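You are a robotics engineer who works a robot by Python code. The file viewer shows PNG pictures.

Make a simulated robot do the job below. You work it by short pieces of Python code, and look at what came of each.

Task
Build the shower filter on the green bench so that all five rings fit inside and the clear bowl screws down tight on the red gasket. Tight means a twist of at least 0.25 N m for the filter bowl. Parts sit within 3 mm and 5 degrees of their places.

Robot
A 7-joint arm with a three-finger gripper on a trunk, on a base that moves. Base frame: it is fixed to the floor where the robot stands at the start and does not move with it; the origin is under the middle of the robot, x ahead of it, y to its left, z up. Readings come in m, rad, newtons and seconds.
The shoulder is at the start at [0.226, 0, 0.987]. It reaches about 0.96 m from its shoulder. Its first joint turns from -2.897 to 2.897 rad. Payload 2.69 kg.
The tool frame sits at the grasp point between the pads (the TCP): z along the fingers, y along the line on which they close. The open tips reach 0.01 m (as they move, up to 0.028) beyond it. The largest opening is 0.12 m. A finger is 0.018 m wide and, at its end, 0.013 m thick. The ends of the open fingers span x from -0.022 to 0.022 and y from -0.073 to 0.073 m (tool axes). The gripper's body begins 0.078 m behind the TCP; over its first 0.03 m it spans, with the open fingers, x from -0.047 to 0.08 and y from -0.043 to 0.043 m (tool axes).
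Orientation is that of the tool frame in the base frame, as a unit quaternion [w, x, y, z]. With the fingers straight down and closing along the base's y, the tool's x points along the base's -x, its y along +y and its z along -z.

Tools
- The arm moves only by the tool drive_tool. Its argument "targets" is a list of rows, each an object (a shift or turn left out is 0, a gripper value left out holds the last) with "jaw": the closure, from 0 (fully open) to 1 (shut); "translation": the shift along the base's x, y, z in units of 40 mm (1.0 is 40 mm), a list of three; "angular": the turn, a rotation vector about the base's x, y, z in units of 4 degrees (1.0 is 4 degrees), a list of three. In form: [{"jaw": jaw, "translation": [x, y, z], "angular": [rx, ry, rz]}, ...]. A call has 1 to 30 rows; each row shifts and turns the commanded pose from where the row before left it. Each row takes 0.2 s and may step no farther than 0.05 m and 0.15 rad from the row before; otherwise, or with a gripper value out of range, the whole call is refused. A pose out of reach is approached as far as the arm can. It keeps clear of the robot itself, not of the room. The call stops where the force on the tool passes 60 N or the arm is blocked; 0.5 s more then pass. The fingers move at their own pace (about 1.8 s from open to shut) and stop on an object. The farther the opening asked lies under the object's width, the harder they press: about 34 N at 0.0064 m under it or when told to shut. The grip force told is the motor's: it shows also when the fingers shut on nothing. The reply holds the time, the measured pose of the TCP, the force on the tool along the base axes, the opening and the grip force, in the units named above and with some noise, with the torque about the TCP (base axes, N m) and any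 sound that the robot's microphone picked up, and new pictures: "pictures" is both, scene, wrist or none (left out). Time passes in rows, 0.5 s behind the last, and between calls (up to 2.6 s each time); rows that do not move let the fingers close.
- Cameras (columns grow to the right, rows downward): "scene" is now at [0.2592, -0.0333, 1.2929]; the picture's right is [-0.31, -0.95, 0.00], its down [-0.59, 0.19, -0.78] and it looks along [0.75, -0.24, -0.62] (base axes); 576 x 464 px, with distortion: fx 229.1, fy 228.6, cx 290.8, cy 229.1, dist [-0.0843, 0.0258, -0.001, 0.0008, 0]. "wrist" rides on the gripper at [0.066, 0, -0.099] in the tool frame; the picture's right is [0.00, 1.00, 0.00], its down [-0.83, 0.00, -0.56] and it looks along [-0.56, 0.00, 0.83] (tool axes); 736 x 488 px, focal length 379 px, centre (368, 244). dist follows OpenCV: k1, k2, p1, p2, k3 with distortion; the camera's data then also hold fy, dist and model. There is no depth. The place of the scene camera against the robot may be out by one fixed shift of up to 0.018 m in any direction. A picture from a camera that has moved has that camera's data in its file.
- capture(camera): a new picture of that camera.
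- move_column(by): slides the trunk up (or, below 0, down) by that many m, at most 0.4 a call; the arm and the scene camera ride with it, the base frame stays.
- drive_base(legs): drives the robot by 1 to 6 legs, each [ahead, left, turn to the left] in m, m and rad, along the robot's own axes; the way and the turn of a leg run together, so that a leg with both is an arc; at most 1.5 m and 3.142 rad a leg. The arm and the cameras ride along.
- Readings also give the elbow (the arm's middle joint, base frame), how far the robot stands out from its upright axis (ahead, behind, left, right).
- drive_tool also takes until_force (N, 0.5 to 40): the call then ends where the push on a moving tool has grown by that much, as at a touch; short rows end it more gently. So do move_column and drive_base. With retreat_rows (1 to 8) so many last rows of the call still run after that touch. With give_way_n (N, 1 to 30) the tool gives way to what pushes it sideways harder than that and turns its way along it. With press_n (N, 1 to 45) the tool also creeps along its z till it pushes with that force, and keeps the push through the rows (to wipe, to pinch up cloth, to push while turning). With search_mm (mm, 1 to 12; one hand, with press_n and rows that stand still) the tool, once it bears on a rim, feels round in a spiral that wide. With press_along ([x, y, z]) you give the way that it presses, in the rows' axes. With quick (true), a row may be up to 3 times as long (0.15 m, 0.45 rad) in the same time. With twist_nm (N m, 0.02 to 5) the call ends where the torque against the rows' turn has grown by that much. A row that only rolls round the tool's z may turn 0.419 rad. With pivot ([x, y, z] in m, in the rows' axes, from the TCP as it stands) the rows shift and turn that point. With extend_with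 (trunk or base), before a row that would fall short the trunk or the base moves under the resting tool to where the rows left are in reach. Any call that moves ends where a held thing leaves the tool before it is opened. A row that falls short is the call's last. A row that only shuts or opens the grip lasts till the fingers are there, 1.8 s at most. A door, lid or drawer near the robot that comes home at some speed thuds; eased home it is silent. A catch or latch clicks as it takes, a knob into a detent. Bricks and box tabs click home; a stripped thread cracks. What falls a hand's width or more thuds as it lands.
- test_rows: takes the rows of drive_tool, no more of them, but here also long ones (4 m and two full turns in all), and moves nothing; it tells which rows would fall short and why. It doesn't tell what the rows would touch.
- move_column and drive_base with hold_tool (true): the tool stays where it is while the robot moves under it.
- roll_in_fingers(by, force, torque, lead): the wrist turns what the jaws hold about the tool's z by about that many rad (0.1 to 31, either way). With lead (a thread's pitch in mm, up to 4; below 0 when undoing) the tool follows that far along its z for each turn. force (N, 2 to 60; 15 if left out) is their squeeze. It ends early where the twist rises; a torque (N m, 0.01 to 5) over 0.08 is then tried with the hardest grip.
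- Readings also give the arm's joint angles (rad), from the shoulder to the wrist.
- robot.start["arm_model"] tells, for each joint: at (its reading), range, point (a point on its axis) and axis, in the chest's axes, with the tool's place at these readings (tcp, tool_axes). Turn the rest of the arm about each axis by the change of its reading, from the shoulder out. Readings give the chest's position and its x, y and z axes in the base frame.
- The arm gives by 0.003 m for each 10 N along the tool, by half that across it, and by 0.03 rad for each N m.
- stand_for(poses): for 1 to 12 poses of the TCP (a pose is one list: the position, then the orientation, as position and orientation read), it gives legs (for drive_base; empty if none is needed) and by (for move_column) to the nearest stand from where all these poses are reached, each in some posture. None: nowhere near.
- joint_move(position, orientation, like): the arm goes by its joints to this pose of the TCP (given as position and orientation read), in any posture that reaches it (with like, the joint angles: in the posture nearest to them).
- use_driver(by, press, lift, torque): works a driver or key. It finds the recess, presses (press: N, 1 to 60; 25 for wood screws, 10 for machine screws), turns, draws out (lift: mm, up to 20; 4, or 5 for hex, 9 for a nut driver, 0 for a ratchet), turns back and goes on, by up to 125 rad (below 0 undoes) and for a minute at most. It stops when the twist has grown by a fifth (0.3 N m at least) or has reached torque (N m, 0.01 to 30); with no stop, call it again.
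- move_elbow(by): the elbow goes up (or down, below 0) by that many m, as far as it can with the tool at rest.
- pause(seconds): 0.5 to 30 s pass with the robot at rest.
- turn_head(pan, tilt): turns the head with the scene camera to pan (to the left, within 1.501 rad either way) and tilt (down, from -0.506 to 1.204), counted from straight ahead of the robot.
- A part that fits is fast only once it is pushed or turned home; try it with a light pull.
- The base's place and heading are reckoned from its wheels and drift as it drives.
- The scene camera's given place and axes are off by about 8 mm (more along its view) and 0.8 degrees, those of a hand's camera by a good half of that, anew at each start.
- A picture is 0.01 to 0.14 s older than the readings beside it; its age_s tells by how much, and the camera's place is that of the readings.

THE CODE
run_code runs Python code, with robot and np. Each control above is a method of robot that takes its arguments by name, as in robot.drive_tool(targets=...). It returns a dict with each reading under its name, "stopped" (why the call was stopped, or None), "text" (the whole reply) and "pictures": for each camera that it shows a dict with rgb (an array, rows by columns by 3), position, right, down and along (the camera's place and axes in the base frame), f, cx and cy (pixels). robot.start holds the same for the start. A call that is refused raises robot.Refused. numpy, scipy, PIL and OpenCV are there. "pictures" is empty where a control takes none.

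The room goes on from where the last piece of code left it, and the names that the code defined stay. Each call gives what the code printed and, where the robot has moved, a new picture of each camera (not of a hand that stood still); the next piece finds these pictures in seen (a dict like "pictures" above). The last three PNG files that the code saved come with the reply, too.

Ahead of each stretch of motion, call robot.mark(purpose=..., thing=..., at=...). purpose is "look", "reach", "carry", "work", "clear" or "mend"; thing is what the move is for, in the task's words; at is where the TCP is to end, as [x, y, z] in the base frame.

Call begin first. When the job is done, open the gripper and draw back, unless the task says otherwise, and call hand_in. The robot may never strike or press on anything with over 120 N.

Request:
begin()

```text
The code runs in /workdir/runs/start0.
time: 0.0
position: [0.5286, 0.1647, 0.9996]
orientation: [0.001, -0.001, 1.0, 0.001]
force: [0.2, -1.0, 0.2]
torque: [0.0, 0.02, 0.0]
gripper_width: 0.1199
finger_force: 0.1
joint angles: [-1.616, 1.861, 1.009, 2.08, 1.019, 1.881, 2.505]
elbow: [0.2378, 0.3415, 1.1081]
trunk travel left (down, up): [-0.564, 0.049]
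robot x, y, heading: [0.0022, -0.0027, 0.001]
stands out: [0.58, 0.306, 0.416, 0.306]
chest position: [0.1256, 0.0005, 0.9864]
chest axes: [[1.0, 0.0, 0.0], [0.0, 1.0, 0.0], [0.0, 0.0, 1.0]]
head pan, tilt: [-0.311, 0.67]
at 0 s; pictures: scene, wrist
```

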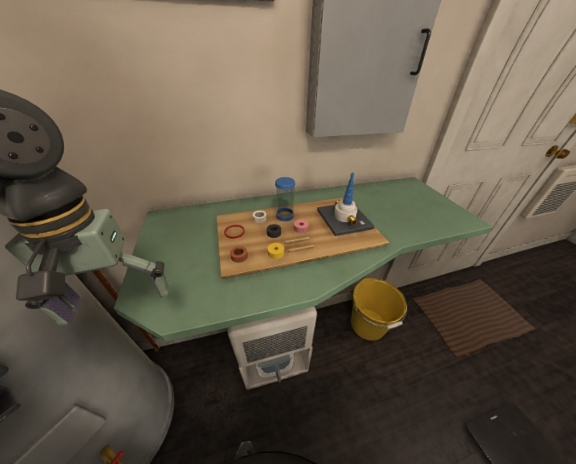

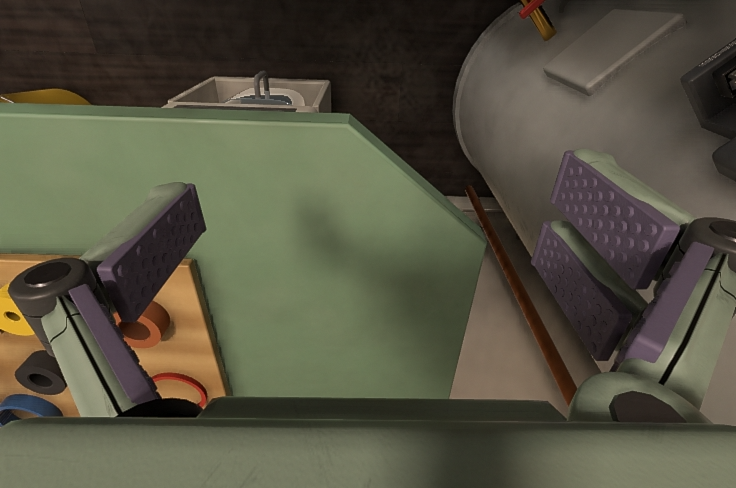

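```python
import cv2, json
from PIL import Image
s=robot.start
print({k:v for k,v in s.items() if k not in('pictures','text')})
for c,p in s['pictures'].items():
    print(c,{k:v for k,v in p.items() if k!='rgb'})
def crop(p,x0,y0,x1,y1,sc,name):
    rgb=p['rgb'] if isinstance(p,dict) else p
    im=Image.fromarray(np.asarray(rgb).astype(np.uint8)[y0:y1,x0:x1]).resize((int((x1-x0)*sc),int((y1-y0)*sc)),Image.BICUBIC)
    im.save(name)
ims=[robot.capture(camera='scene')['pictures']['scene'] for i in range(6)]
avg=np.mean([i['rgb'] for i in ims],0)
scene0=dict(ims[0]);scene0['rgb']=avg
crop(avg,205,160,400,290,7,'a.png')
```

```text
{'stopped': None, 'time': 0.0, 'position': [0.5286, 0.1647, 0.9996], 'orientation': [0.001, -0.001, 1.0, 0.001], 'force': [0.2, -1.0, 0.2], 'torque': [0.0, 0.02, 0.0], 'gripper_width': 0.1199, 'finger_force': 0.1, 'joint angles': [-1.616, 1.861, 1.009, 2.08, 1.019, 1.881, 2.505], 'elbow': [0.2378, 0.3415, 1.1081], 'trunk travel left (down, up)': [-0.564, 0.049], 'robot x, y, heading': [0.0022, -0.0027, 0.001], 'stands out': [0.58, 0.306, 0.416, 0.306], 'chest position': [0.1256, 0.0005, 0.9864], 'chest axes': [[1.0, 0.0, 0.0], [0.0, 1.0, 0.0], [0.0, 0.0, 1.0]], 'head pan, tilt': [-0.311, 0.67], 'arm_model': {'at': [-1.61687, 1.86035, 1.00897, 2.08061, 1.0198, 1.88094, 2.50385], 'range': [[-2.86234, 2.86234], [-1.15192, 2.16421], [-2.56563, 2.56563], [0.03491, 2.56563], [-2.86234, 2.86234], [-2.00713, 2.00713], [-3.00197, 3.00197]], 'point': [[0.1, 0.0, 0.1], [0.1, 0.0, 0.0], [0.0952, 0.1034, 0.0308], [0.1142, 0.3407, 0.1208], [0.2157, 0.303, 0.1737], [0.4031, 0.1645, 0.2486], [0.4032, 0.1644, 0.1786]], 'axis': [[0.0, 0.0, -1.0], [0.9989, 0.046, 0.0], [-0.0441, 0.9574, 0.2855], [0.521, 0.2659, -0.8111], [0.7655, -0.5659, 0.3062], [0.5945, 0.8041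, 0.0], [0.0008, -0.0007, -1.0]], 'slides': [False, False, False, False, False, False, False], 'tcp': [0.4033, 0.1643, 0.0132], 'tool_axes': [[-1.0, -0.0012, -0.0008], [-0.0012, 1.0, -0.0007], [0.0008, -0.0007, -1.0]]}}
scene {'position': array([ 0.2592, -0.0333,  1.2929]), 'right': array([-0.3065, -0.9519,  0.    ]), 'down': array([-0.5909,  0.1902, -0.784 ]), 'along': array([ 0.7463, -0.2403, -0.6208]), 'f': 229.1, 'cx': 290.8, 'cy': 229.1, 'fy': 228.6, 'dist': array([-0.0843,  0.0258, -0.001 ,  0.0008,  0.    ]), 'model': 'radial', 'age_s': 0.088}
wrist {'position': array([0.4632, 0.1654, 1.0983]), 'right': array([-0.0063,  1.    , -0.0018]), 'down': array([0.8311, 0.0064, 0.5561]), 'along': array([ 0.5561,  0.002 , -0.8312]), 'f': 379.2, 'cx': 368.0, 'cy': 244.0, 'age_s': 0.089}
at 0 s; pictures: a.png
```

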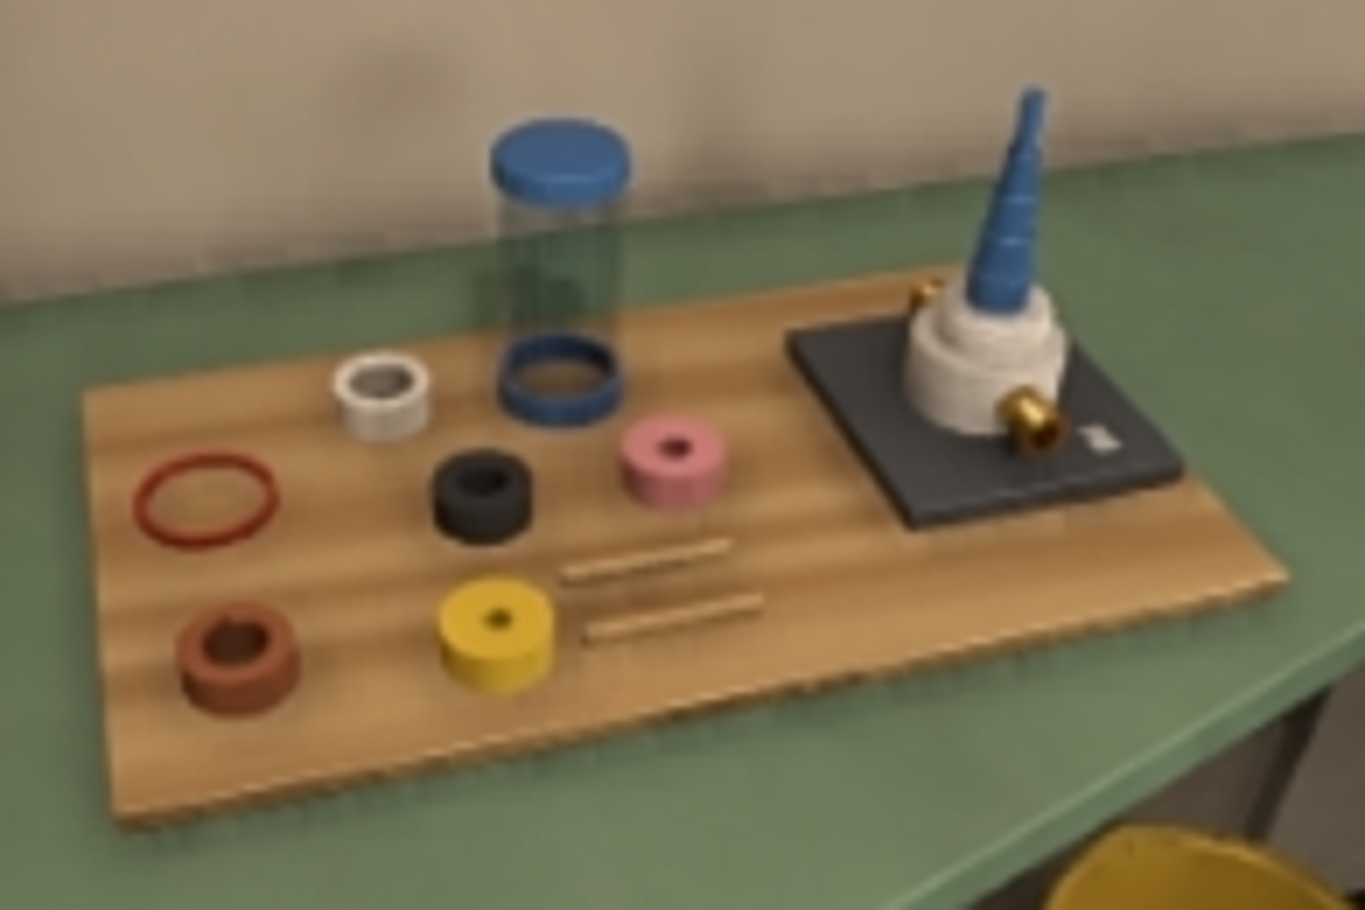

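```python
from scipy.spatial.transform import Rotation as Rot
def ray(p,u,v):
    if 'dist' in p and p['dist'] is not None:
        K=np.array([[p['f'],0,p['cx']],[0,p.get('fy',p['f']),p['cy']],[0,0,1.]])
        x,y=cv2.undistortPointsIter(np.array([[[u,v]]],float),K,np.array(p['dist'],float),None,None,(3,50,1e-9))[0,0]
    else:
        x=(u-p['cx'])/p['f'];y=(v-p['cy'])/p['f']
    d=x*np.array(p['right'])+y*np.array(p['down'])+np.array(p['along'])
    return np.array(p['position'],float),d/np.linalg.norm(d)
def proj(p,P):
    P=np.atleast_2d(P)-np.array(p['position'])
    z=P@p['along'];x=P@p['right']/z;y=P@p['down']/z
    if 'dist' in p and p['dist'] is not None:
        k1,k2,p1,p2,k3=p['dist'];r2=x*x+y*y;c=1+k1*r2+k2*r2**2+k3*r2**3
        x,y=x*c+2*p1*x*y+p2*(r2+2*x*x),y*c+p1*(r2+2*y*y)+2*p2*x*y
    return np.stack([p['cx']+p['f']*x,p['cy']+p.get('fy',p['f'])*y],-1)
def onz(p,u,v,z):
    o,d=ray(p,u,v);return o+d*(z-o[2])/d[2]
def tri(rs):
    A=np.zeros((3,3));b=np.zeros(3)
    for o,d in rs:
        M=np.eye(3)-np.outer(d,d);A+=M;b+=M@o
    X=np.linalg.solve(A,b)
    return X,[np.linalg.norm(np.cross(X-o,d)) for o,d in rs]
def cap(c,n=4):
    ims=[robot.capture(camera=c)['pictures'][c] for i in range(n)]
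    p=dict(ims[0]);p['rgb']=np.mean([i['rgb'] for i in ims],0)
    for k in('position','right','down','along'):p[k]=np.mean([i[k] for i in ims],0)
    return p
wrist0=cap('wrist')
np.set_printoptions(precision=4,suppress=True)
print({k:v for k,v in wrist0.items() if k!='rgb'})
crop(wrist0,0,230,260,440,5,'b.png')
crop(scene0,100,160,500,360,3.5,'a.png')
```

```text
{'position': array([0.4632, 0.1654, 1.0983]), 'right': array([-0.0063,  1.    , -0.0018]), 'down': array([0.8311, 0.0064, 0.5561]), 'along': array([ 0.5561,  0.002 , -0.8312]), 'f': 379.2, 'cx': 368.0, 'cy': 244.0, 'age_s': 0.089}
at 0 s; pictures: b.png, a.png
```

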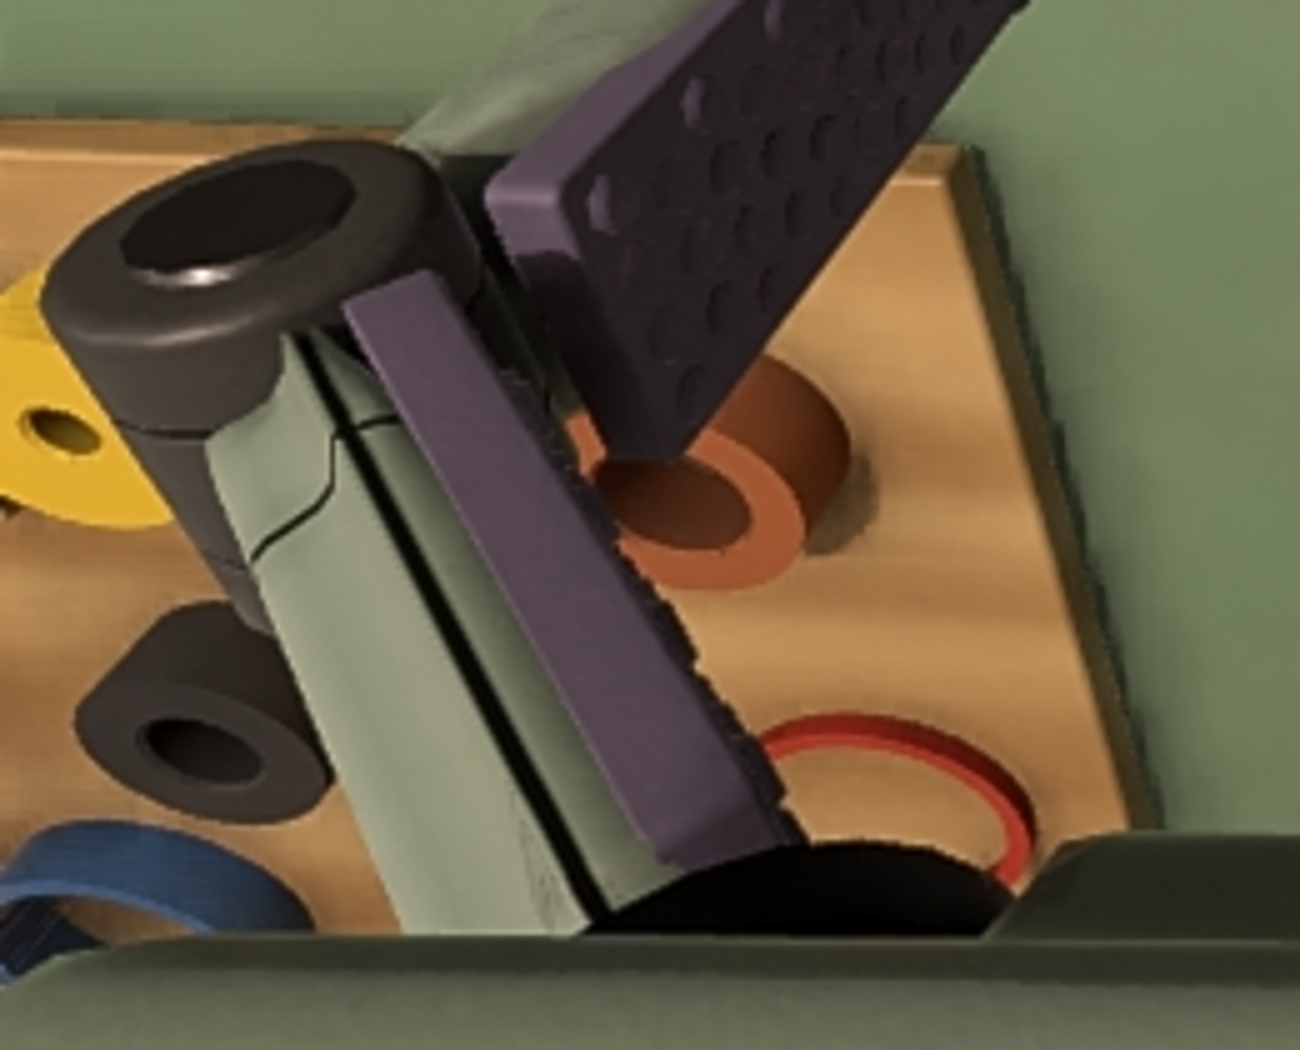

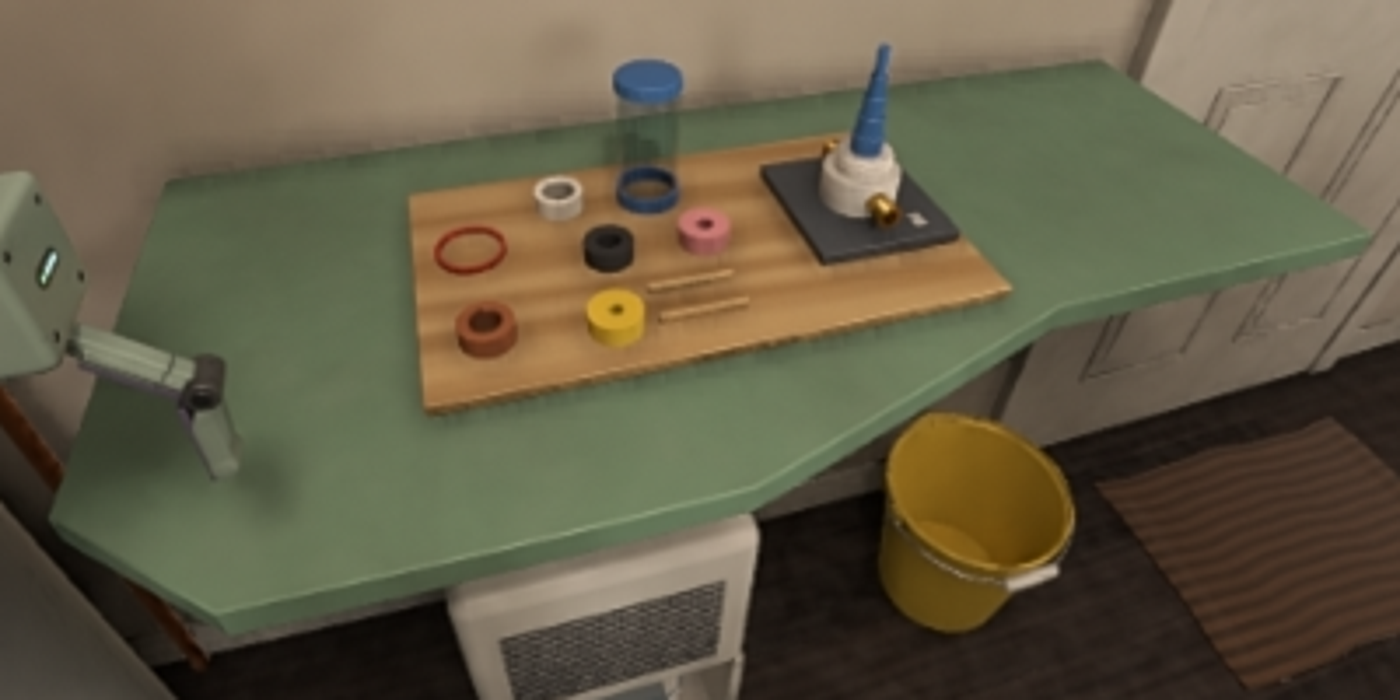

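```python
def S(x,y):return (205+x/7-.5,160+y/7-.5)
def W(x,y):return (x/5-.5,230+y/5-.5)
for n,a,b in [('yellow top',S(498,619),W(64,430)),('black top',S(484,481),W(202,752)),('brown top',S(236,641),W(672,501)),('board corner',S(116,820),W(948,178)),('bench c1',(100+218/3.5-.5,160+612/3.5-.5),(349,125)),('bench c2',(100+52/3.5-.5,160+519/3.5-.5),(485,243))]:
    print(n,*tri([ray(scene0,*a),ray(wrist0,*b)]))
```

```text
yellow top [ 0.6945 -0.1318  0.8712] [np.float64(0.004344759548903812), np.float64(0.004344759548903804)]
black top [ 0.7793 -0.1485  0.8713] [np.float64(0.003983878124444936), np.float64(0.003983878124445296)]
brown top [ 0.7099 -0.0344  0.8729] [np.float64(0.005058976247337265), np.float64(0.005058976247337436)]
board corner [0.6541 0.0192 0.8533] [np.float64(0.004322874076261376), np.float64(0.004322874076261347)]
bench c1 [0.5393 0.1506 0.8515] [np.float64(0.004209644841941143), np.float64(0.00420964484194098)]
bench c2 [0.6167 0.2478 0.8727] [np.float64(0.0040821407361890305), np.float64(0.004082140736189076)]
at 0 s; pictures: none, as the robot has not moved
```

```python
zb=0.85
for n,a,z in [('yellow',S(498,619),.872),('black',S(484,481),.872),('brown',S(236,641),.872),('pink',S(675,446),.872),('white',S(381,380),.872),('gasket',S(206,500),.853),('bowl bottom',S(560,388),.85),('plate fl',S(912,522),.86),('plate fr',S(1183,465),.86),('plate bl',S(787,333),.86),('head base',S(982,385),.86),('board fr',S(1288,575),.85),('board bl',S(83,395),.85),('wall',S(400,253),.84)]:
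    print(n,onz(scene0,*a,z))
for z in(.95,.98,1.0,1.02,1.04):print(z,onz(scene0,*S(1035,92),z),onz(scene0,*S(561,150),z))
```

```text
yellow [ 0.7    -0.1325  0.872 ]
black [ 0.7849 -0.1489  0.872 ]
brown [ 0.7183 -0.0346  0.872 ]
pink [ 0.7834 -0.2346  0.872 ]
white [ 0.8731 -0.1224  0.872 ]
gasket [ 0.833  -0.0341  0.853 ]
bowl bottom [ 0.8718 -0.2082  0.85  ]
plate fl [ 0.7168 -0.3179  0.86  ]
plate fr [ 0.7154 -0.452   0.86  ]
plate bl [ 0.8693 -0.325   0.86  ]
head base [ 0.7991 -0.3958  0.86  ]
board fr [ 0.6462 -0.4608  0.85  ]
board bl [0.9376 0.0137 0.85  ]
wall [ 1.0402 -0.1646  0.84  ]
0.95 [ 0.9126 -0.4735  0.95  ] [ 0.9219 -0.2253  0.95  ]
0.98 [ 0.8555 -0.435   0.98  ] [ 0.8639 -0.2085  0.98  ]
1.0 [ 0.8173 -0.4093  1.    ] [ 0.8253 -0.1973  1.    ]
1.02 [ 0.7792 -0.3836  1.02  ] [ 0.7866 -0.1861  1.02  ]
1.04 [ 0.7411 -0.3579  1.04  ] [ 0.748  -0.1749  1.04  ]
at 0 s; pictures: none, as the robot has not moved
```

```python
for n,a in [('dehum l',(247,389)),('dehum r',(310,371)),('bucket',(370,339)),('dark thing',(466,424)),('dark2',(492,462)),('dark3',(512,403)),('tank',(172,400))]:
    print(n,onz(scene0,*a,0.0),onz(scene0,*a,0.1))
for n,a in [('cab back bl',(307,131)),('cab front bl',(314,136)),('cab front br',(403,131)),('handle',(412,74))]:
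    o,d=ray(scene0,*a)
    print(n,[o+d*(x-o[0])/d[0] for x in(1.04,1.0,.95,.9)])
q=[0,0,1,0]
poses=[[.833,-.034,.86]+q,[.873,-.122,.86]+q,[.70,-.132,.86]+q,[.872,-.208,.96]+q,[.872,-.208,1.16]+q,[.80,-.397,1.17]+q,[.80,-.397,.9]+q]
print(robot.stand_for(poses=poses))
crop(scene0,0,0,576,464,2.5,'a.png')
```

```text
dehum l [0.6665 0.0631 0.    ] [0.635  0.0556 0.1   ]
dehum r [ 0.6512 -0.2638  0.    ] [ 0.6209 -0.2459  0.1   ]
bucket [ 0.7011 -0.6541  0.    ] [ 0.6669 -0.6061  0.1   ]
dark thing [ 0.2137 -0.85    0.    ] [ 0.2172 -0.7868  0.1   ]
dark2 [ 0.0964 -0.8431  0.    ] [ 0.109  -0.7805  0.1   ]
dark3 [ 0.2032 -1.1289  0.    ] [ 0.2076 -1.0442  0.1   ]
tank [0.7221 0.4199 0.    ] [0.6863 0.3849 0.1   ]
cab back bl [array([ 1.04  , -0.3445,  1.0705]), array([ 1.    , -0.3286,  1.0819]), array([ 0.95  , -0.3086,  1.0961]), array([ 0.9   , -0.2887,  1.1104])]
cab front bl [array([ 1.04  , -0.3724,  1.0508]), array([ 1.    , -0.355 ,  1.0632]), array([ 0.95  , -0.3333,  1.0787]), array([ 0.9   , -0.3116,  1.0942])]
cab front br [array([ 1.04  , -0.7704,  1.0421]), array([ 1.    , -0.7327,  1.055 ]), array([ 0.95  , -0.6855,  1.071 ]), array([ 0.9   , -0.6383,  1.0871])]
handle [array([ 1.04  , -0.7419,  1.2444]), array([ 1.    , -0.7056,  1.2469]), array([ 0.95  , -0.6602,  1.25  ]), array([ 0.9   , -0.6148,  1.2531])]
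{'stopped': None, 'text': 'legs: None\nby: None', 'legs': None, 'by': None, 'pictures': {}}
at 0 s; pictures: scene, wrist, a.png
```

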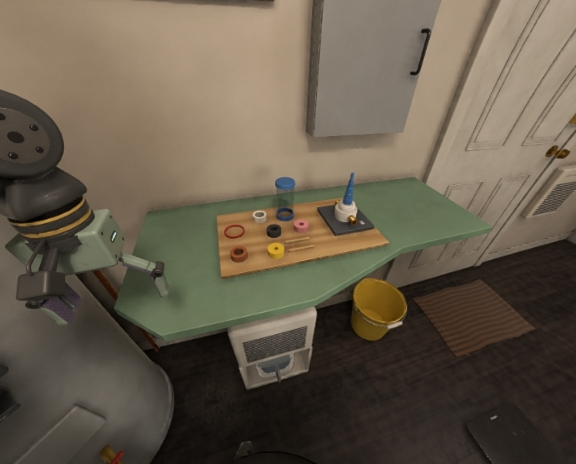

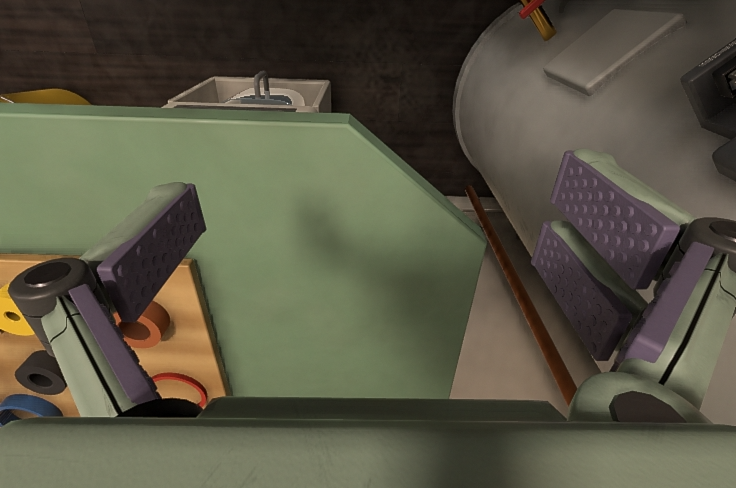

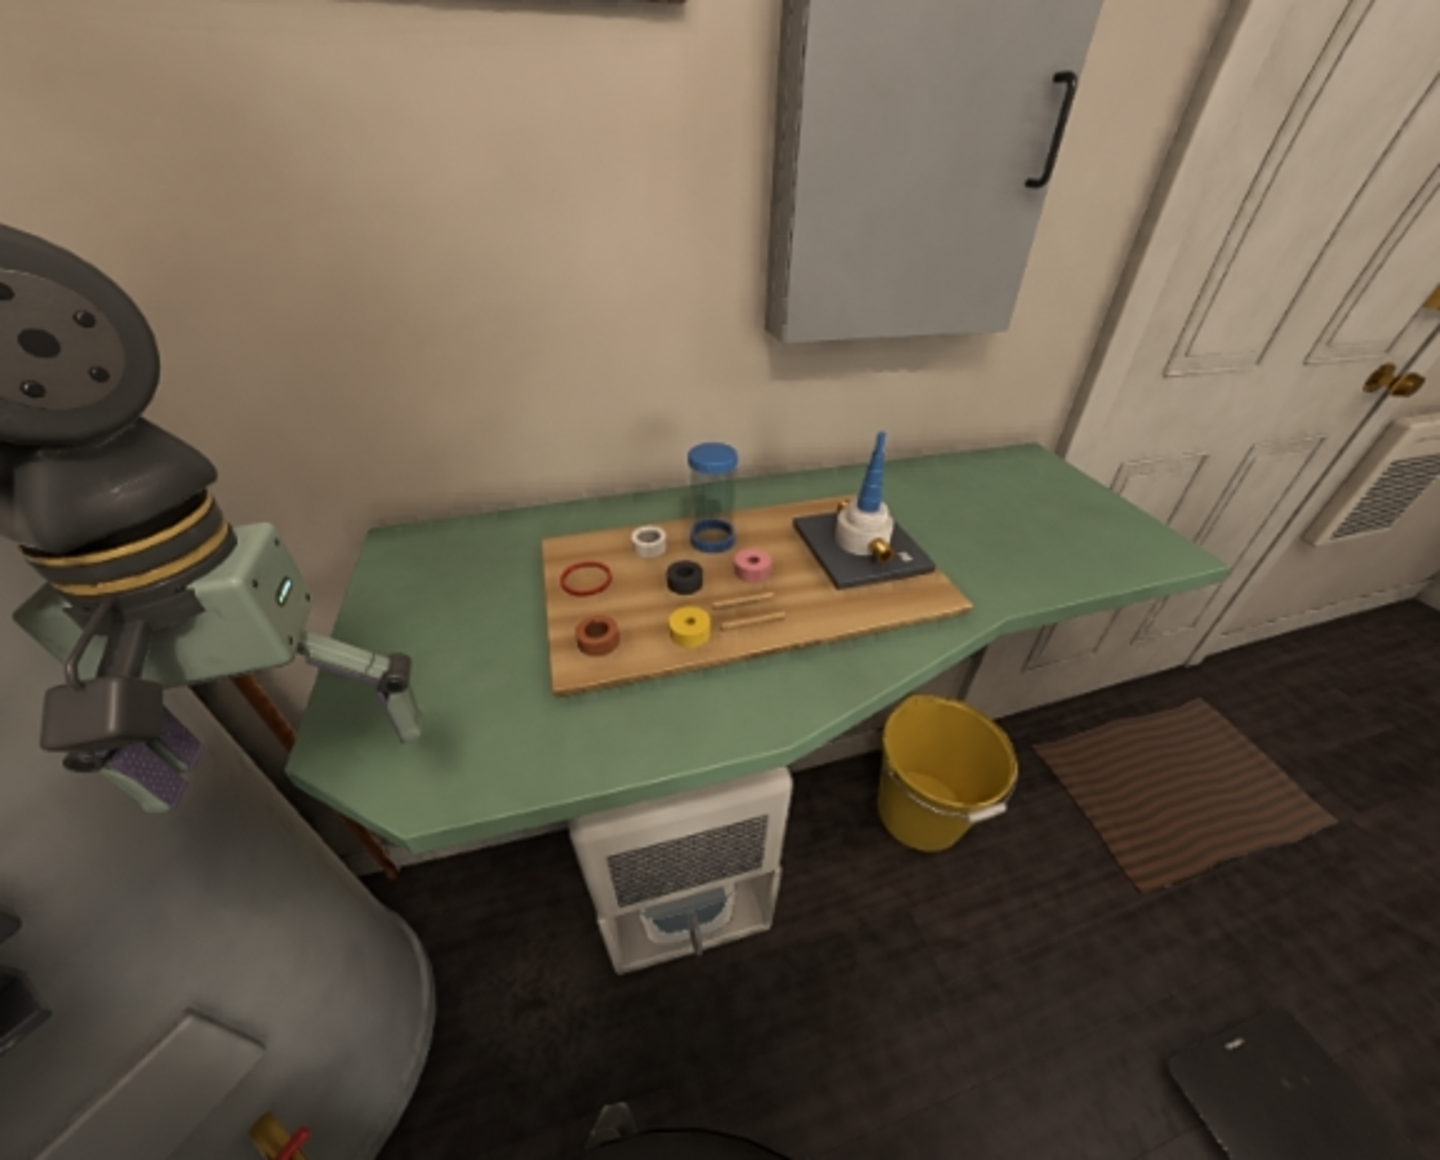

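```python
from scipy.optimize import least_squares, minimize
AM=s['arm_model'];q0=np.array(AM['at']);rng=np.array(AM['range']);PT=np.array(AM['point']);AX=np.array(AM['axis']);AX/=np.linalg.norm(AX,axis=1)[:,None]
def fk(q):
    R=np.eye(3);t=np.zeros(3);pts=[]
    for i in range(7):
        pts.append(R@PT[i]+t)
        Ri=Rot.from_rotvec(AX[i]*(q[i]-q0[i])).as_matrix();ti=PT[i]-Ri@PT[i]
        t=R@ti+t;R=R@Ri
    return R@np.array(AM['tcp'])+t,R@np.array(AM['tool_axes']).T,np.array(pts)
for r in(.3,.35,.4,.45,.5,.55,.6):
    best=None
    for k in range(6):
        qi=q0 if k==0 else np.random.uniform(rng[:,0],rng[:,1])
        res=minimize(lambda q:-fk(q)[0][2],qi,bounds=rng,constraints=[{'type':'eq','fun':lambda q:np.r_[fk(q)[0][:2]-[.1+r,0],fk(q)[1][:2,2]]},{'type':'ineq','fun':lambda q:-fk(q)[1][2,2]}],method='SLSQP')
        if res.success and(best is None or res.fun<best.fun-1e-4):best=res
    if best is not None:print(r,-best.fun+.9864+.049,best.x)
for z in(1.10,1.12,1.14,1.15,1.16):
    poses=[[.833,-.034,.86]+q,[.873,-.122,.86]+q,[.70,-.132,.86]+q,[.872,-.208,.96]+q,[.80,-.397,z]+q,[.80,-.397,.9]+q]
    print(z,robot.stand_for(poses=poses)['text'])
```

```text
0.3 1.197877548125943 [-1.2269  2.1642  0.8018  1.8172  0.7174  2.0071  2.5039]
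0.35 1.1931666955715794 [-1.1213  2.1642  0.9182  1.7072  0.8137  2.0071  2.5039]
0.4 1.1883143174064026 [-1.0124  2.1642  1.0306  1.5774  0.902   2.0071  2.5039]
0.45 1.183344176145579 [-0.8959  2.1642  1.142   1.4242  0.9827  2.0071  2.5039]
0.5 1.1781845635533577 [-0.7664  2.1642  1.258   1.2405  1.056   2.0071  2.5039]
0.55 1.172583584454374 [-0.6127  2.1642  1.3915  1.0098  1.12    2.0071  2.5039]
0.6 1.1656241961082179 [-0.3994  2.1642  1.5962  0.6769  1.1542  2.0071  2.504 ]
1.1 legs: [[0.15, -0.225, 0.0]]
by: 0.0
1.12 legs: [[0.225, -0.15, 0.0]]
by: 0.0
1.14 legs: [[0.225, -0.15, 0.0]]
by: 0.0
1.15 legs: [[0.3, -0.3, 0.0], [0.0, 0.0, -0.262]]
by: 0.0
1.16 legs: None
by: None
at 0 s; pictures: scene, wrist
```

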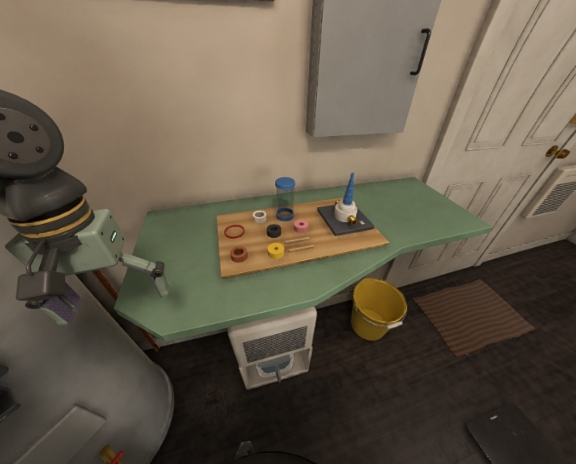

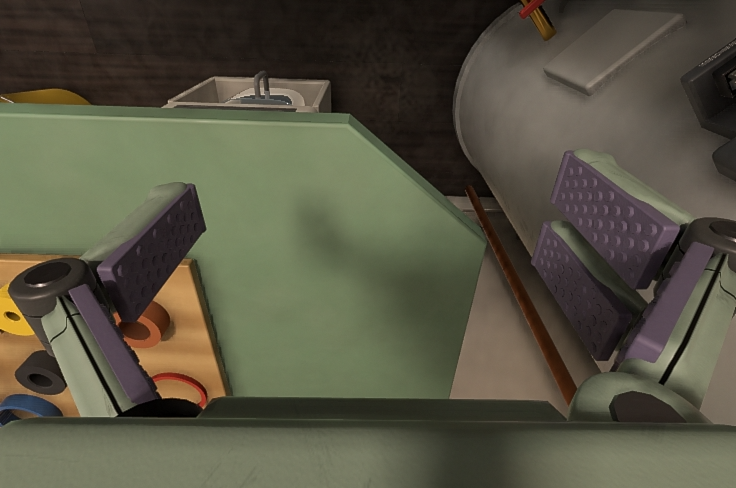

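```python
robot.mark(purpose='reach',thing='red gasket',at=[0.709,-0.065,1.0])
r=robot.drive_base(legs=[[0.18,-0.23,0.0]])
print(r['text'])
```

```text
time: 2.6
position: [0.7058, -0.0669, 1.0007]
orientation: [0.0, 0.002, 1.0, 0.0]
force: [0.2, 1.2, 0.8]
torque: [0.01, 0.03, 0.0]
gripper_width: 0.1199
finger_force: 0.1
joint angles: [-1.616, 1.861, 1.009, 2.08, 1.019, 1.881, 2.505]
elbow: [0.4186, 0.1117, 1.1091]
trunk travel left (down, up): [-0.564, 0.049]
robot x, y, heading: [0.1736, -0.2287, -0.005]
stands out: [0.58, 0.306, 0.415, 0.306]
chest position: [0.3014, -0.2302, 0.9871]
chest axes: [[1.0, -0.0049, -0.0002], [0.0049, 1.0, 0.0003], [0.0002, -0.0003, 1.0]]
head pan, tilt: [-0.311, 0.67]
at 3 s; pictures: scene, wrist
```

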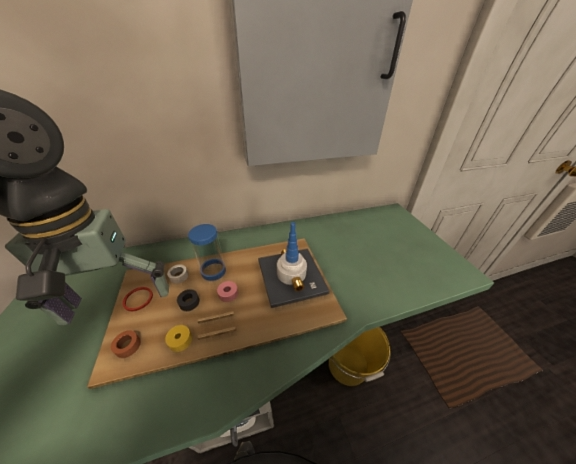

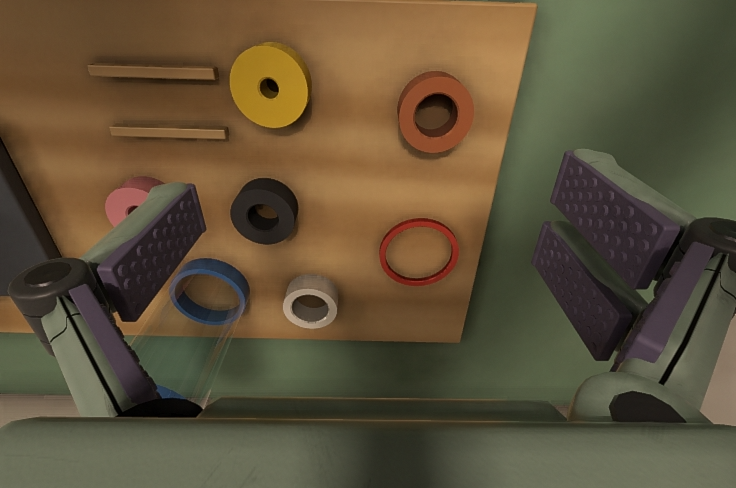

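```python
scene1=cap('scene',8);wrist1=cap('wrist',6)
for p in(scene1,wrist1):print({k:v for k,v in p.items() if k!='rgb'})
crop(scene1,250,212,340,312,11,'a.png')
crop(wrist1,90,20,500,350,3.5,'b.png')
crop(scene1,100,215,260,370,8,'c.png')
```

```text
{'position': array([ 0.4343, -0.2642,  1.2929]), 'right': array([-0.3111, -0.9504, -0.0002]), 'down': array([-0.5901,  0.1933, -0.7838]), 'along': array([ 0.745 , -0.2437, -0.621 ]), 'f': 229.1, 'cx': 290.8, 'cy': 229.1, 'fy': 228.6, 'dist': array([-0.0843,  0.0258, -0.001 ,  0.0008,  0.    ]), 'model': 'radial', 'age_s': 0.096}
{'position': array([ 0.6391, -0.0675,  1.0998]), 'right': array([-0.0012,  1.    , -0.0009]), 'down': array([0.8315, 0.0016, 0.5557]), 'along': array([ 0.5557, -0.0002, -0.8315]), 'f': 379.2, 'cx': 368.0, 'cy': 244.0, 'age_s': 0.098}
at 3 s; pictures: a.png, b.png, c.png
```

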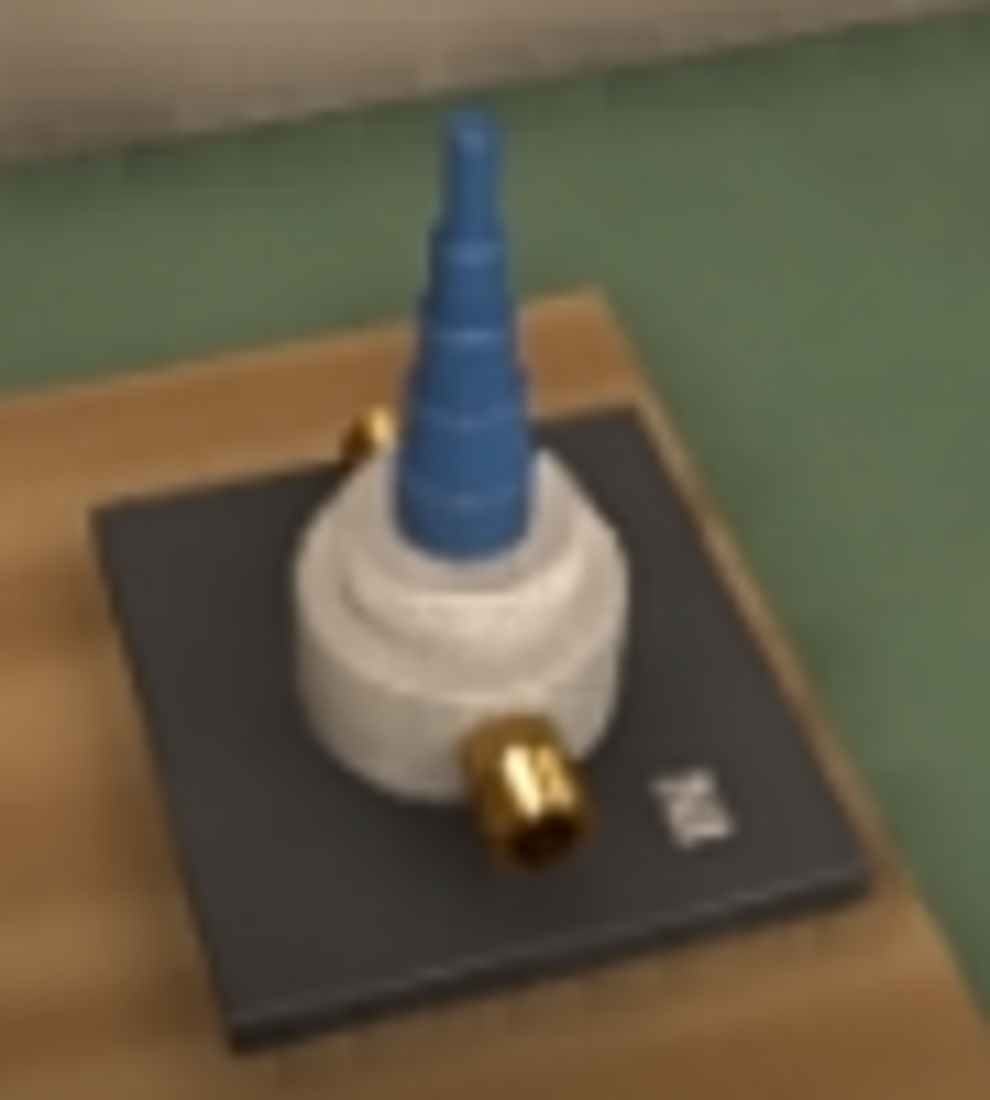

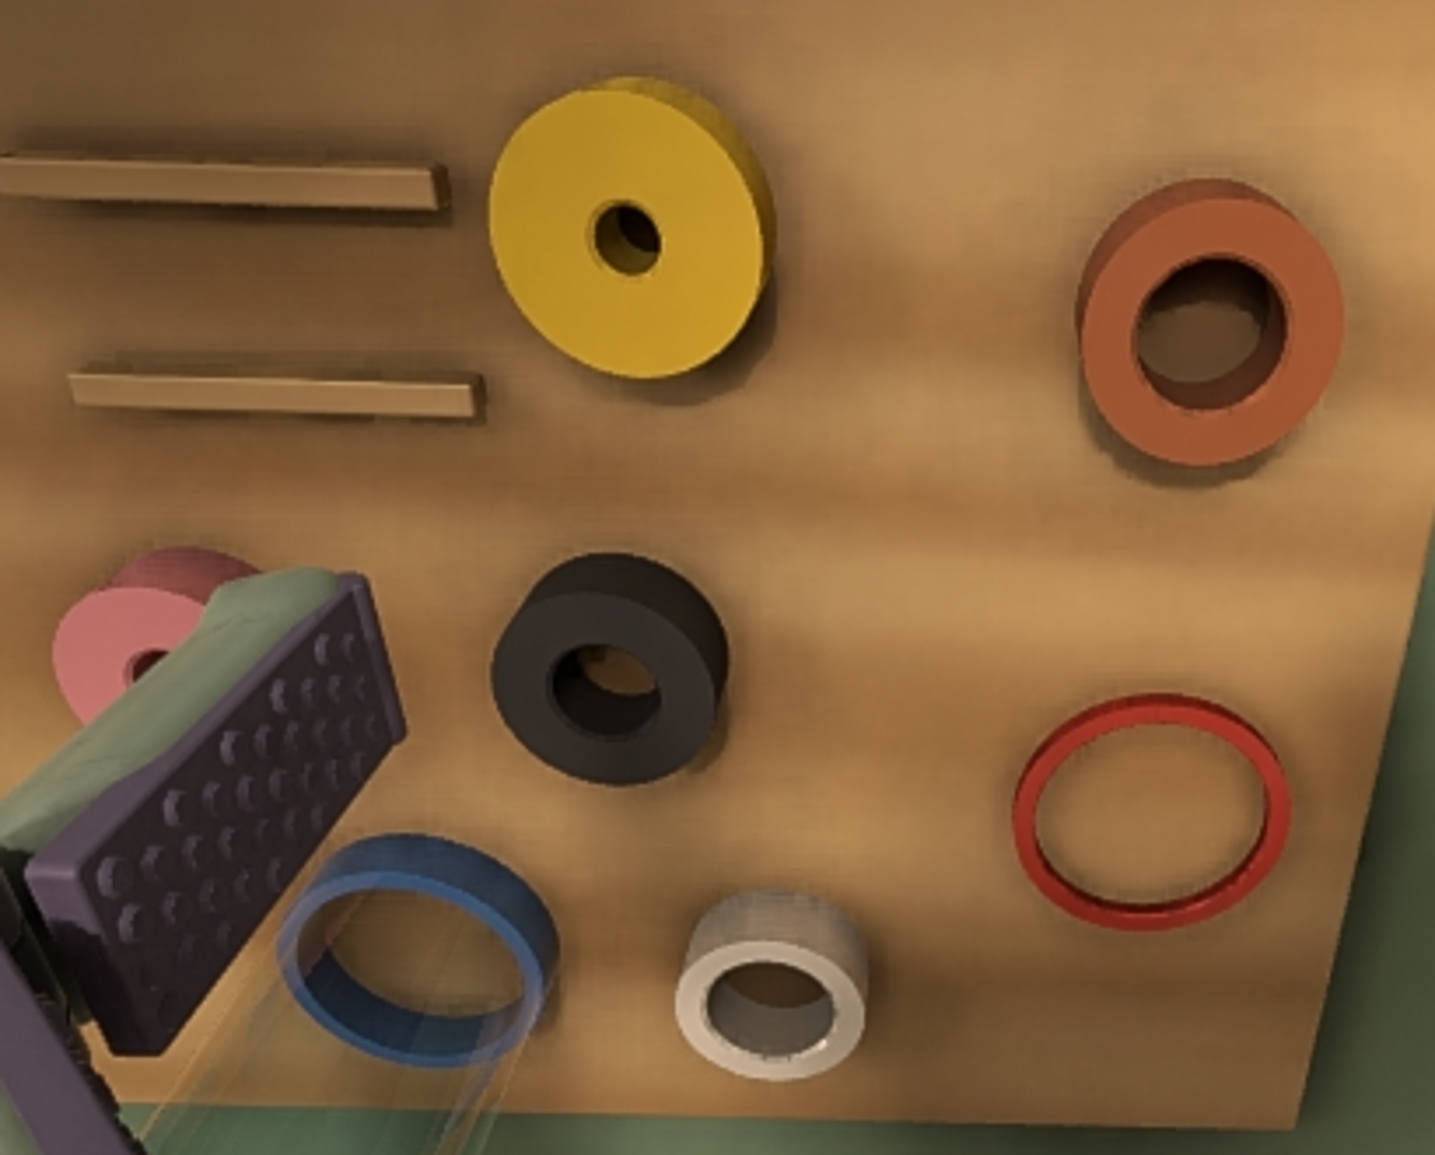

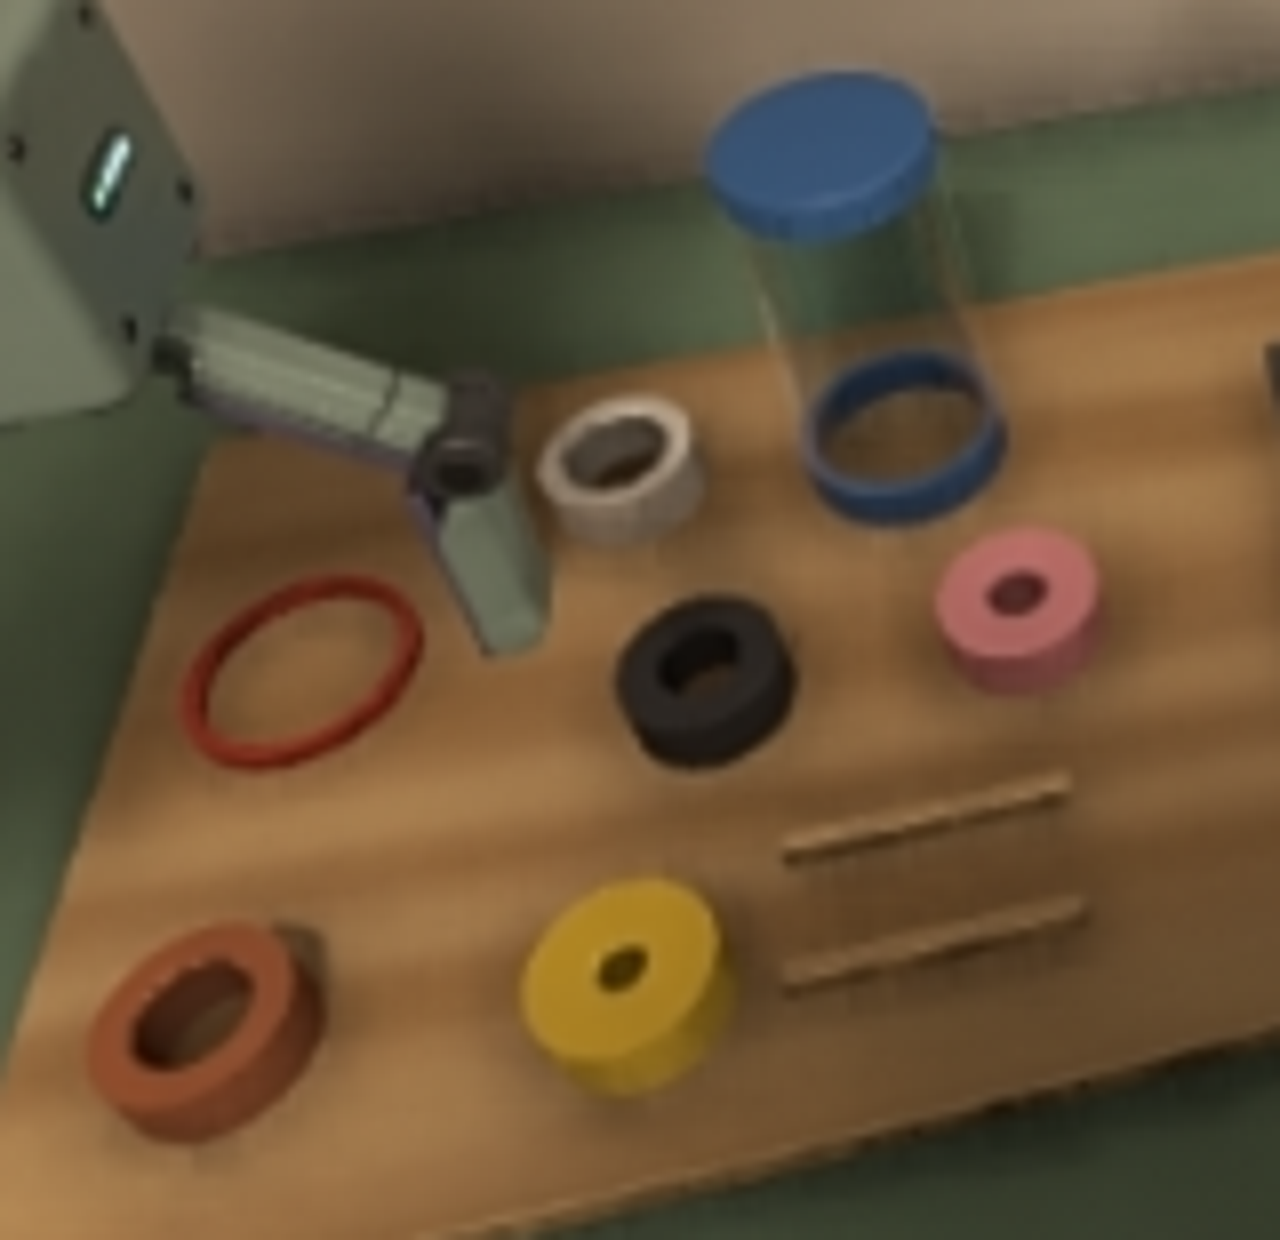

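```python
def S1(x,y):return (100+x/8-.5,215+y/8-.5)
def W1(x,y):return (90+x/3.5-.5,20+y/3.5-.5)
def S1b(x,y):return (250+x/11-.5,212+y/11-.5)
D={'yellow':(S(498,619),W(64,430),S1(623,969),W1(625,236)),'black':(S(484,481),W(202,752),S1(698,668),W1(603,689)),'brown':(S(236,641),W(672,501),S1(192,1015),W1(1212,332))}
for n,(a,b,c,d) in D.items():
    print(n,'ss',tri([ray(scene0,*a),ray(scene1,*c)]),'ww',tri([ray(wrist0,*b),ray(wrist1,*d)]),'sw',tri([ray(scene1,*c),ray(wrist1,*d)]))
print('tip',tri([ray(scene0,*S(1035,92)),ray(scene1,*S1b(473,120))]))
print('bowltop',tri([ray(scene0,*S(561,150)),ray(scene1,*S1(820,140))]))
print('pink',tri([ray(scene0,*S(675,446)),ray(scene1,*S1(1017,592))]))
print('white',tri([ray(scene0,*S(381,380)),ray(scene1,*S1(616,450))]))
print('gasket',tri([ray(scene0,*S(206,500)),ray(scene1,*S1(303,671))]))
from scipy.ndimage import map_coordinates, gaussian_filter
def circ(c,r,a,R=np.eye(3)):
    return np.array(c)+r*(np.outer(np.cos(a),R[:,0])+np.outer(np.sin(a),R[:,1]))
def edges(p,c,r,a,w=3,R=np.eye(3),thr=3):
    uv=proj(p,circ(c,r,a,R));t=proj(p,circ(c,r,a+1e-3,R))-uv;t/=np.linalg.norm(t,axis=1)[:,None];n=np.c_[t[:,1],-t[:,0]]
    ss=np.arange(-w-1,w+1.01,.1);out=[];im=gaussian_filter(np.asarray(p['rgb'],float),(.6,.6,0))
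    for u,nn in zip(uv,n):
        pts=u+ss[:,None]*nn
        pr=np.stack([map_coordinates(im[...,k],[pts[:,1],pts[:,0]],order=1) for k in range(3)],1)
        g=np.linalg.norm(pr[14:]-pr[:-14],axis=1);sm=ss[7:-7]
        i=np.argmax(g)
        if g[i]>thr and 0<i<len(g)-1:
            m=(abs(sm-sm[i])<1.0);ww=np.clip(g[m]-.6*g[i],0,None);out.append(u+nn*(sm[m]@ww/ww.sum()))
    return np.array(out)
def fitc(p,c,r,a0=0,a1=360,w=3,fixr=False,n=90):
    c=np.array(c,float)
    for ww in(w,max(1.5,w/2),1.5):
        E=edges(p,c,r,np.radians(np.linspace(a0,a1,n)),ww)
        P=np.array([onz(p,*e,c[2]) for e in E])
        f=lambda x:np.linalg.norm(P[:,:2]-x[:2],axis=1)-(r if fixr else x[2])
        res=least_squares(f,[c[0],c[1],r],loss='cauchy',f_scale=.0002)
        c[:2]=res.x[:2];r=r if fixr else res.x[2]
    return c,r,np.median(abs(res.fun)),E
def over(p,circs,x0,y0,x1,y1,sc,name,pts=()):
    im=np.array(Image.fromarray(np.asarray(p['rgb']).astype(np.uint8)[y0:y1,x0:x1]).resize((int((x1-x0)*sc),int((y1-y0)*sc)),Image.BICUBIC))
    for cc in circs:
        uv=(proj(p,circ(cc[0],cc[1],np.linspace(0,2*np.pi,90),*cc[2:]))+.5-[x0,y0])*sc
        for u in uv:cv2.circle(im,(int(u[0]),int(u[1])),1,(0,255,0),-1)
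    for P in pts:
        u=(proj(p,P)[0]+.5-[x0,y0])*sc;cv2.drawMarker(im,(int(u[0]),int(u[1])),(255,0,255),cv2.MARKER_CROSS,14,1)
    Image.fromarray(im).save(name)
cs=[]
for n,uv,z,ro,ri in[('yellow',W1(625,236),.872,.023,.006),('black',W1(603,689),.872,.022,.0105),('brown',W1(1212,332),.872,.023,.013),('white',W1(770,1012),.872,.023,.0155),('gasket',W1(1153,818),.855,.032,.027),('collar',W1(412,972),.865,.033,.028)]:
    c=onz(wrist1,*uv,z)
    for r_ in(ro,ri):
        c2,r2,e,E=fitc(wrist1,c,r_,w=2.5);print(n,c2,round(2000*r2,1),round(e*1000,2));cs.append((c2,r2))
over(wrist1,cs,90,20,500,350,3.5,'b.png')
```

```text
yellow ss (array([ 0.683 , -0.1281,  0.8894]), [np.float64(0.000948057060700192), np.float64(0.0009480570607002179)]) ww (array([ 0.6844, -0.1232,  0.8748]), [np.float64(0.0005533269010478803), np.float64(0.0005533269010478423)]) sw (array([ 0.6851, -0.1236,  0.8825]), [np.float64(0.0032120658142431313), np.float64(0.003212065814243193)])
black ss (array([ 0.7635, -0.1438,  0.89  ]), [np.float64(0.0007630991175307195), np.float64(0.0007630991175306954)]) ww (array([ 0.7672, -0.1396,  0.8751]), [np.float64(0.0003690491555443759), np.float64(0.000369049155544505)]) sw (array([ 0.7677, -0.1398,  0.8804]), [np.float64(0.003644307004559197), np.float64(0.003644307004559108)])
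brown ss (array([ 0.6974, -0.0341,  0.8923]), [np.float64(0.0008764415471011649), np.float64(0.0008764415471012388)]) ww (array([ 0.6987, -0.0283,  0.8761]), [np.float64(0.00030942464917844097), np.float64(0.0003094246491785088)]) sw (array([ 0.6952, -0.0332,  0.8945]), [np.float64(0.0021729417357422343), np.float64(0.0021729417357423063)])
tip (array([ 0.7757, -0.3802,  1.023 ]), [np.float64(0.0011615977045649074), np.float64(0.0011615977045647975)])
bowltop (array([ 0.8423, -0.2017,  0.9922]), [np.float64(0.000971767577421509), np.float64(0.0009717675774216742)])
pink (array([ 0.7653, -0.227 ,  0.8876]), [np.float64(0.0009649665111177422), np.float64(0.0009649665111179153)])
white (array([ 0.8504, -0.1185,  0.889 ]), [np.float64(0.0012932488001784071), np.float64(0.0012932488001785578)])
gasket (array([ 0.805 , -0.0335,  0.8758]), [np.float64(0.001172130817315512), np.float64(0.0011721308173153885)])
yellow [ 0.6854 -0.1241  0.872 ] 43.9 0.04
yellow [ 0.6852 -0.1239  0.872 ] 10.7 0.05
black [ 0.7696 -0.1408  0.872 ] 43.7 0.05
black [ 0.7689 -0.1406  0.872 ] 20.7 0.13
brown [ 0.7007 -0.0276  0.872 ] 43.9 0.05
brown [ 0.7003 -0.028   0.872 ] 25.4 0.09
white [ 0.8552 -0.1152  0.872 ] 44.1 0.06
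white [ 0.8542 -0.1151  0.872 ] 29.9 0.08
gasket [ 0.8119 -0.0278  0.855 ] 64.6 0.35
gasket [ 0.8112 -0.028   0.855 ] 50.4 0.26
collar [ 0.8474 -0.1984  0.865 ] 66.5 0.29
collar [ 0.8483 -0.1981  0.865 ] 56.8 0.27
at 3 s; pictures: b.png
```

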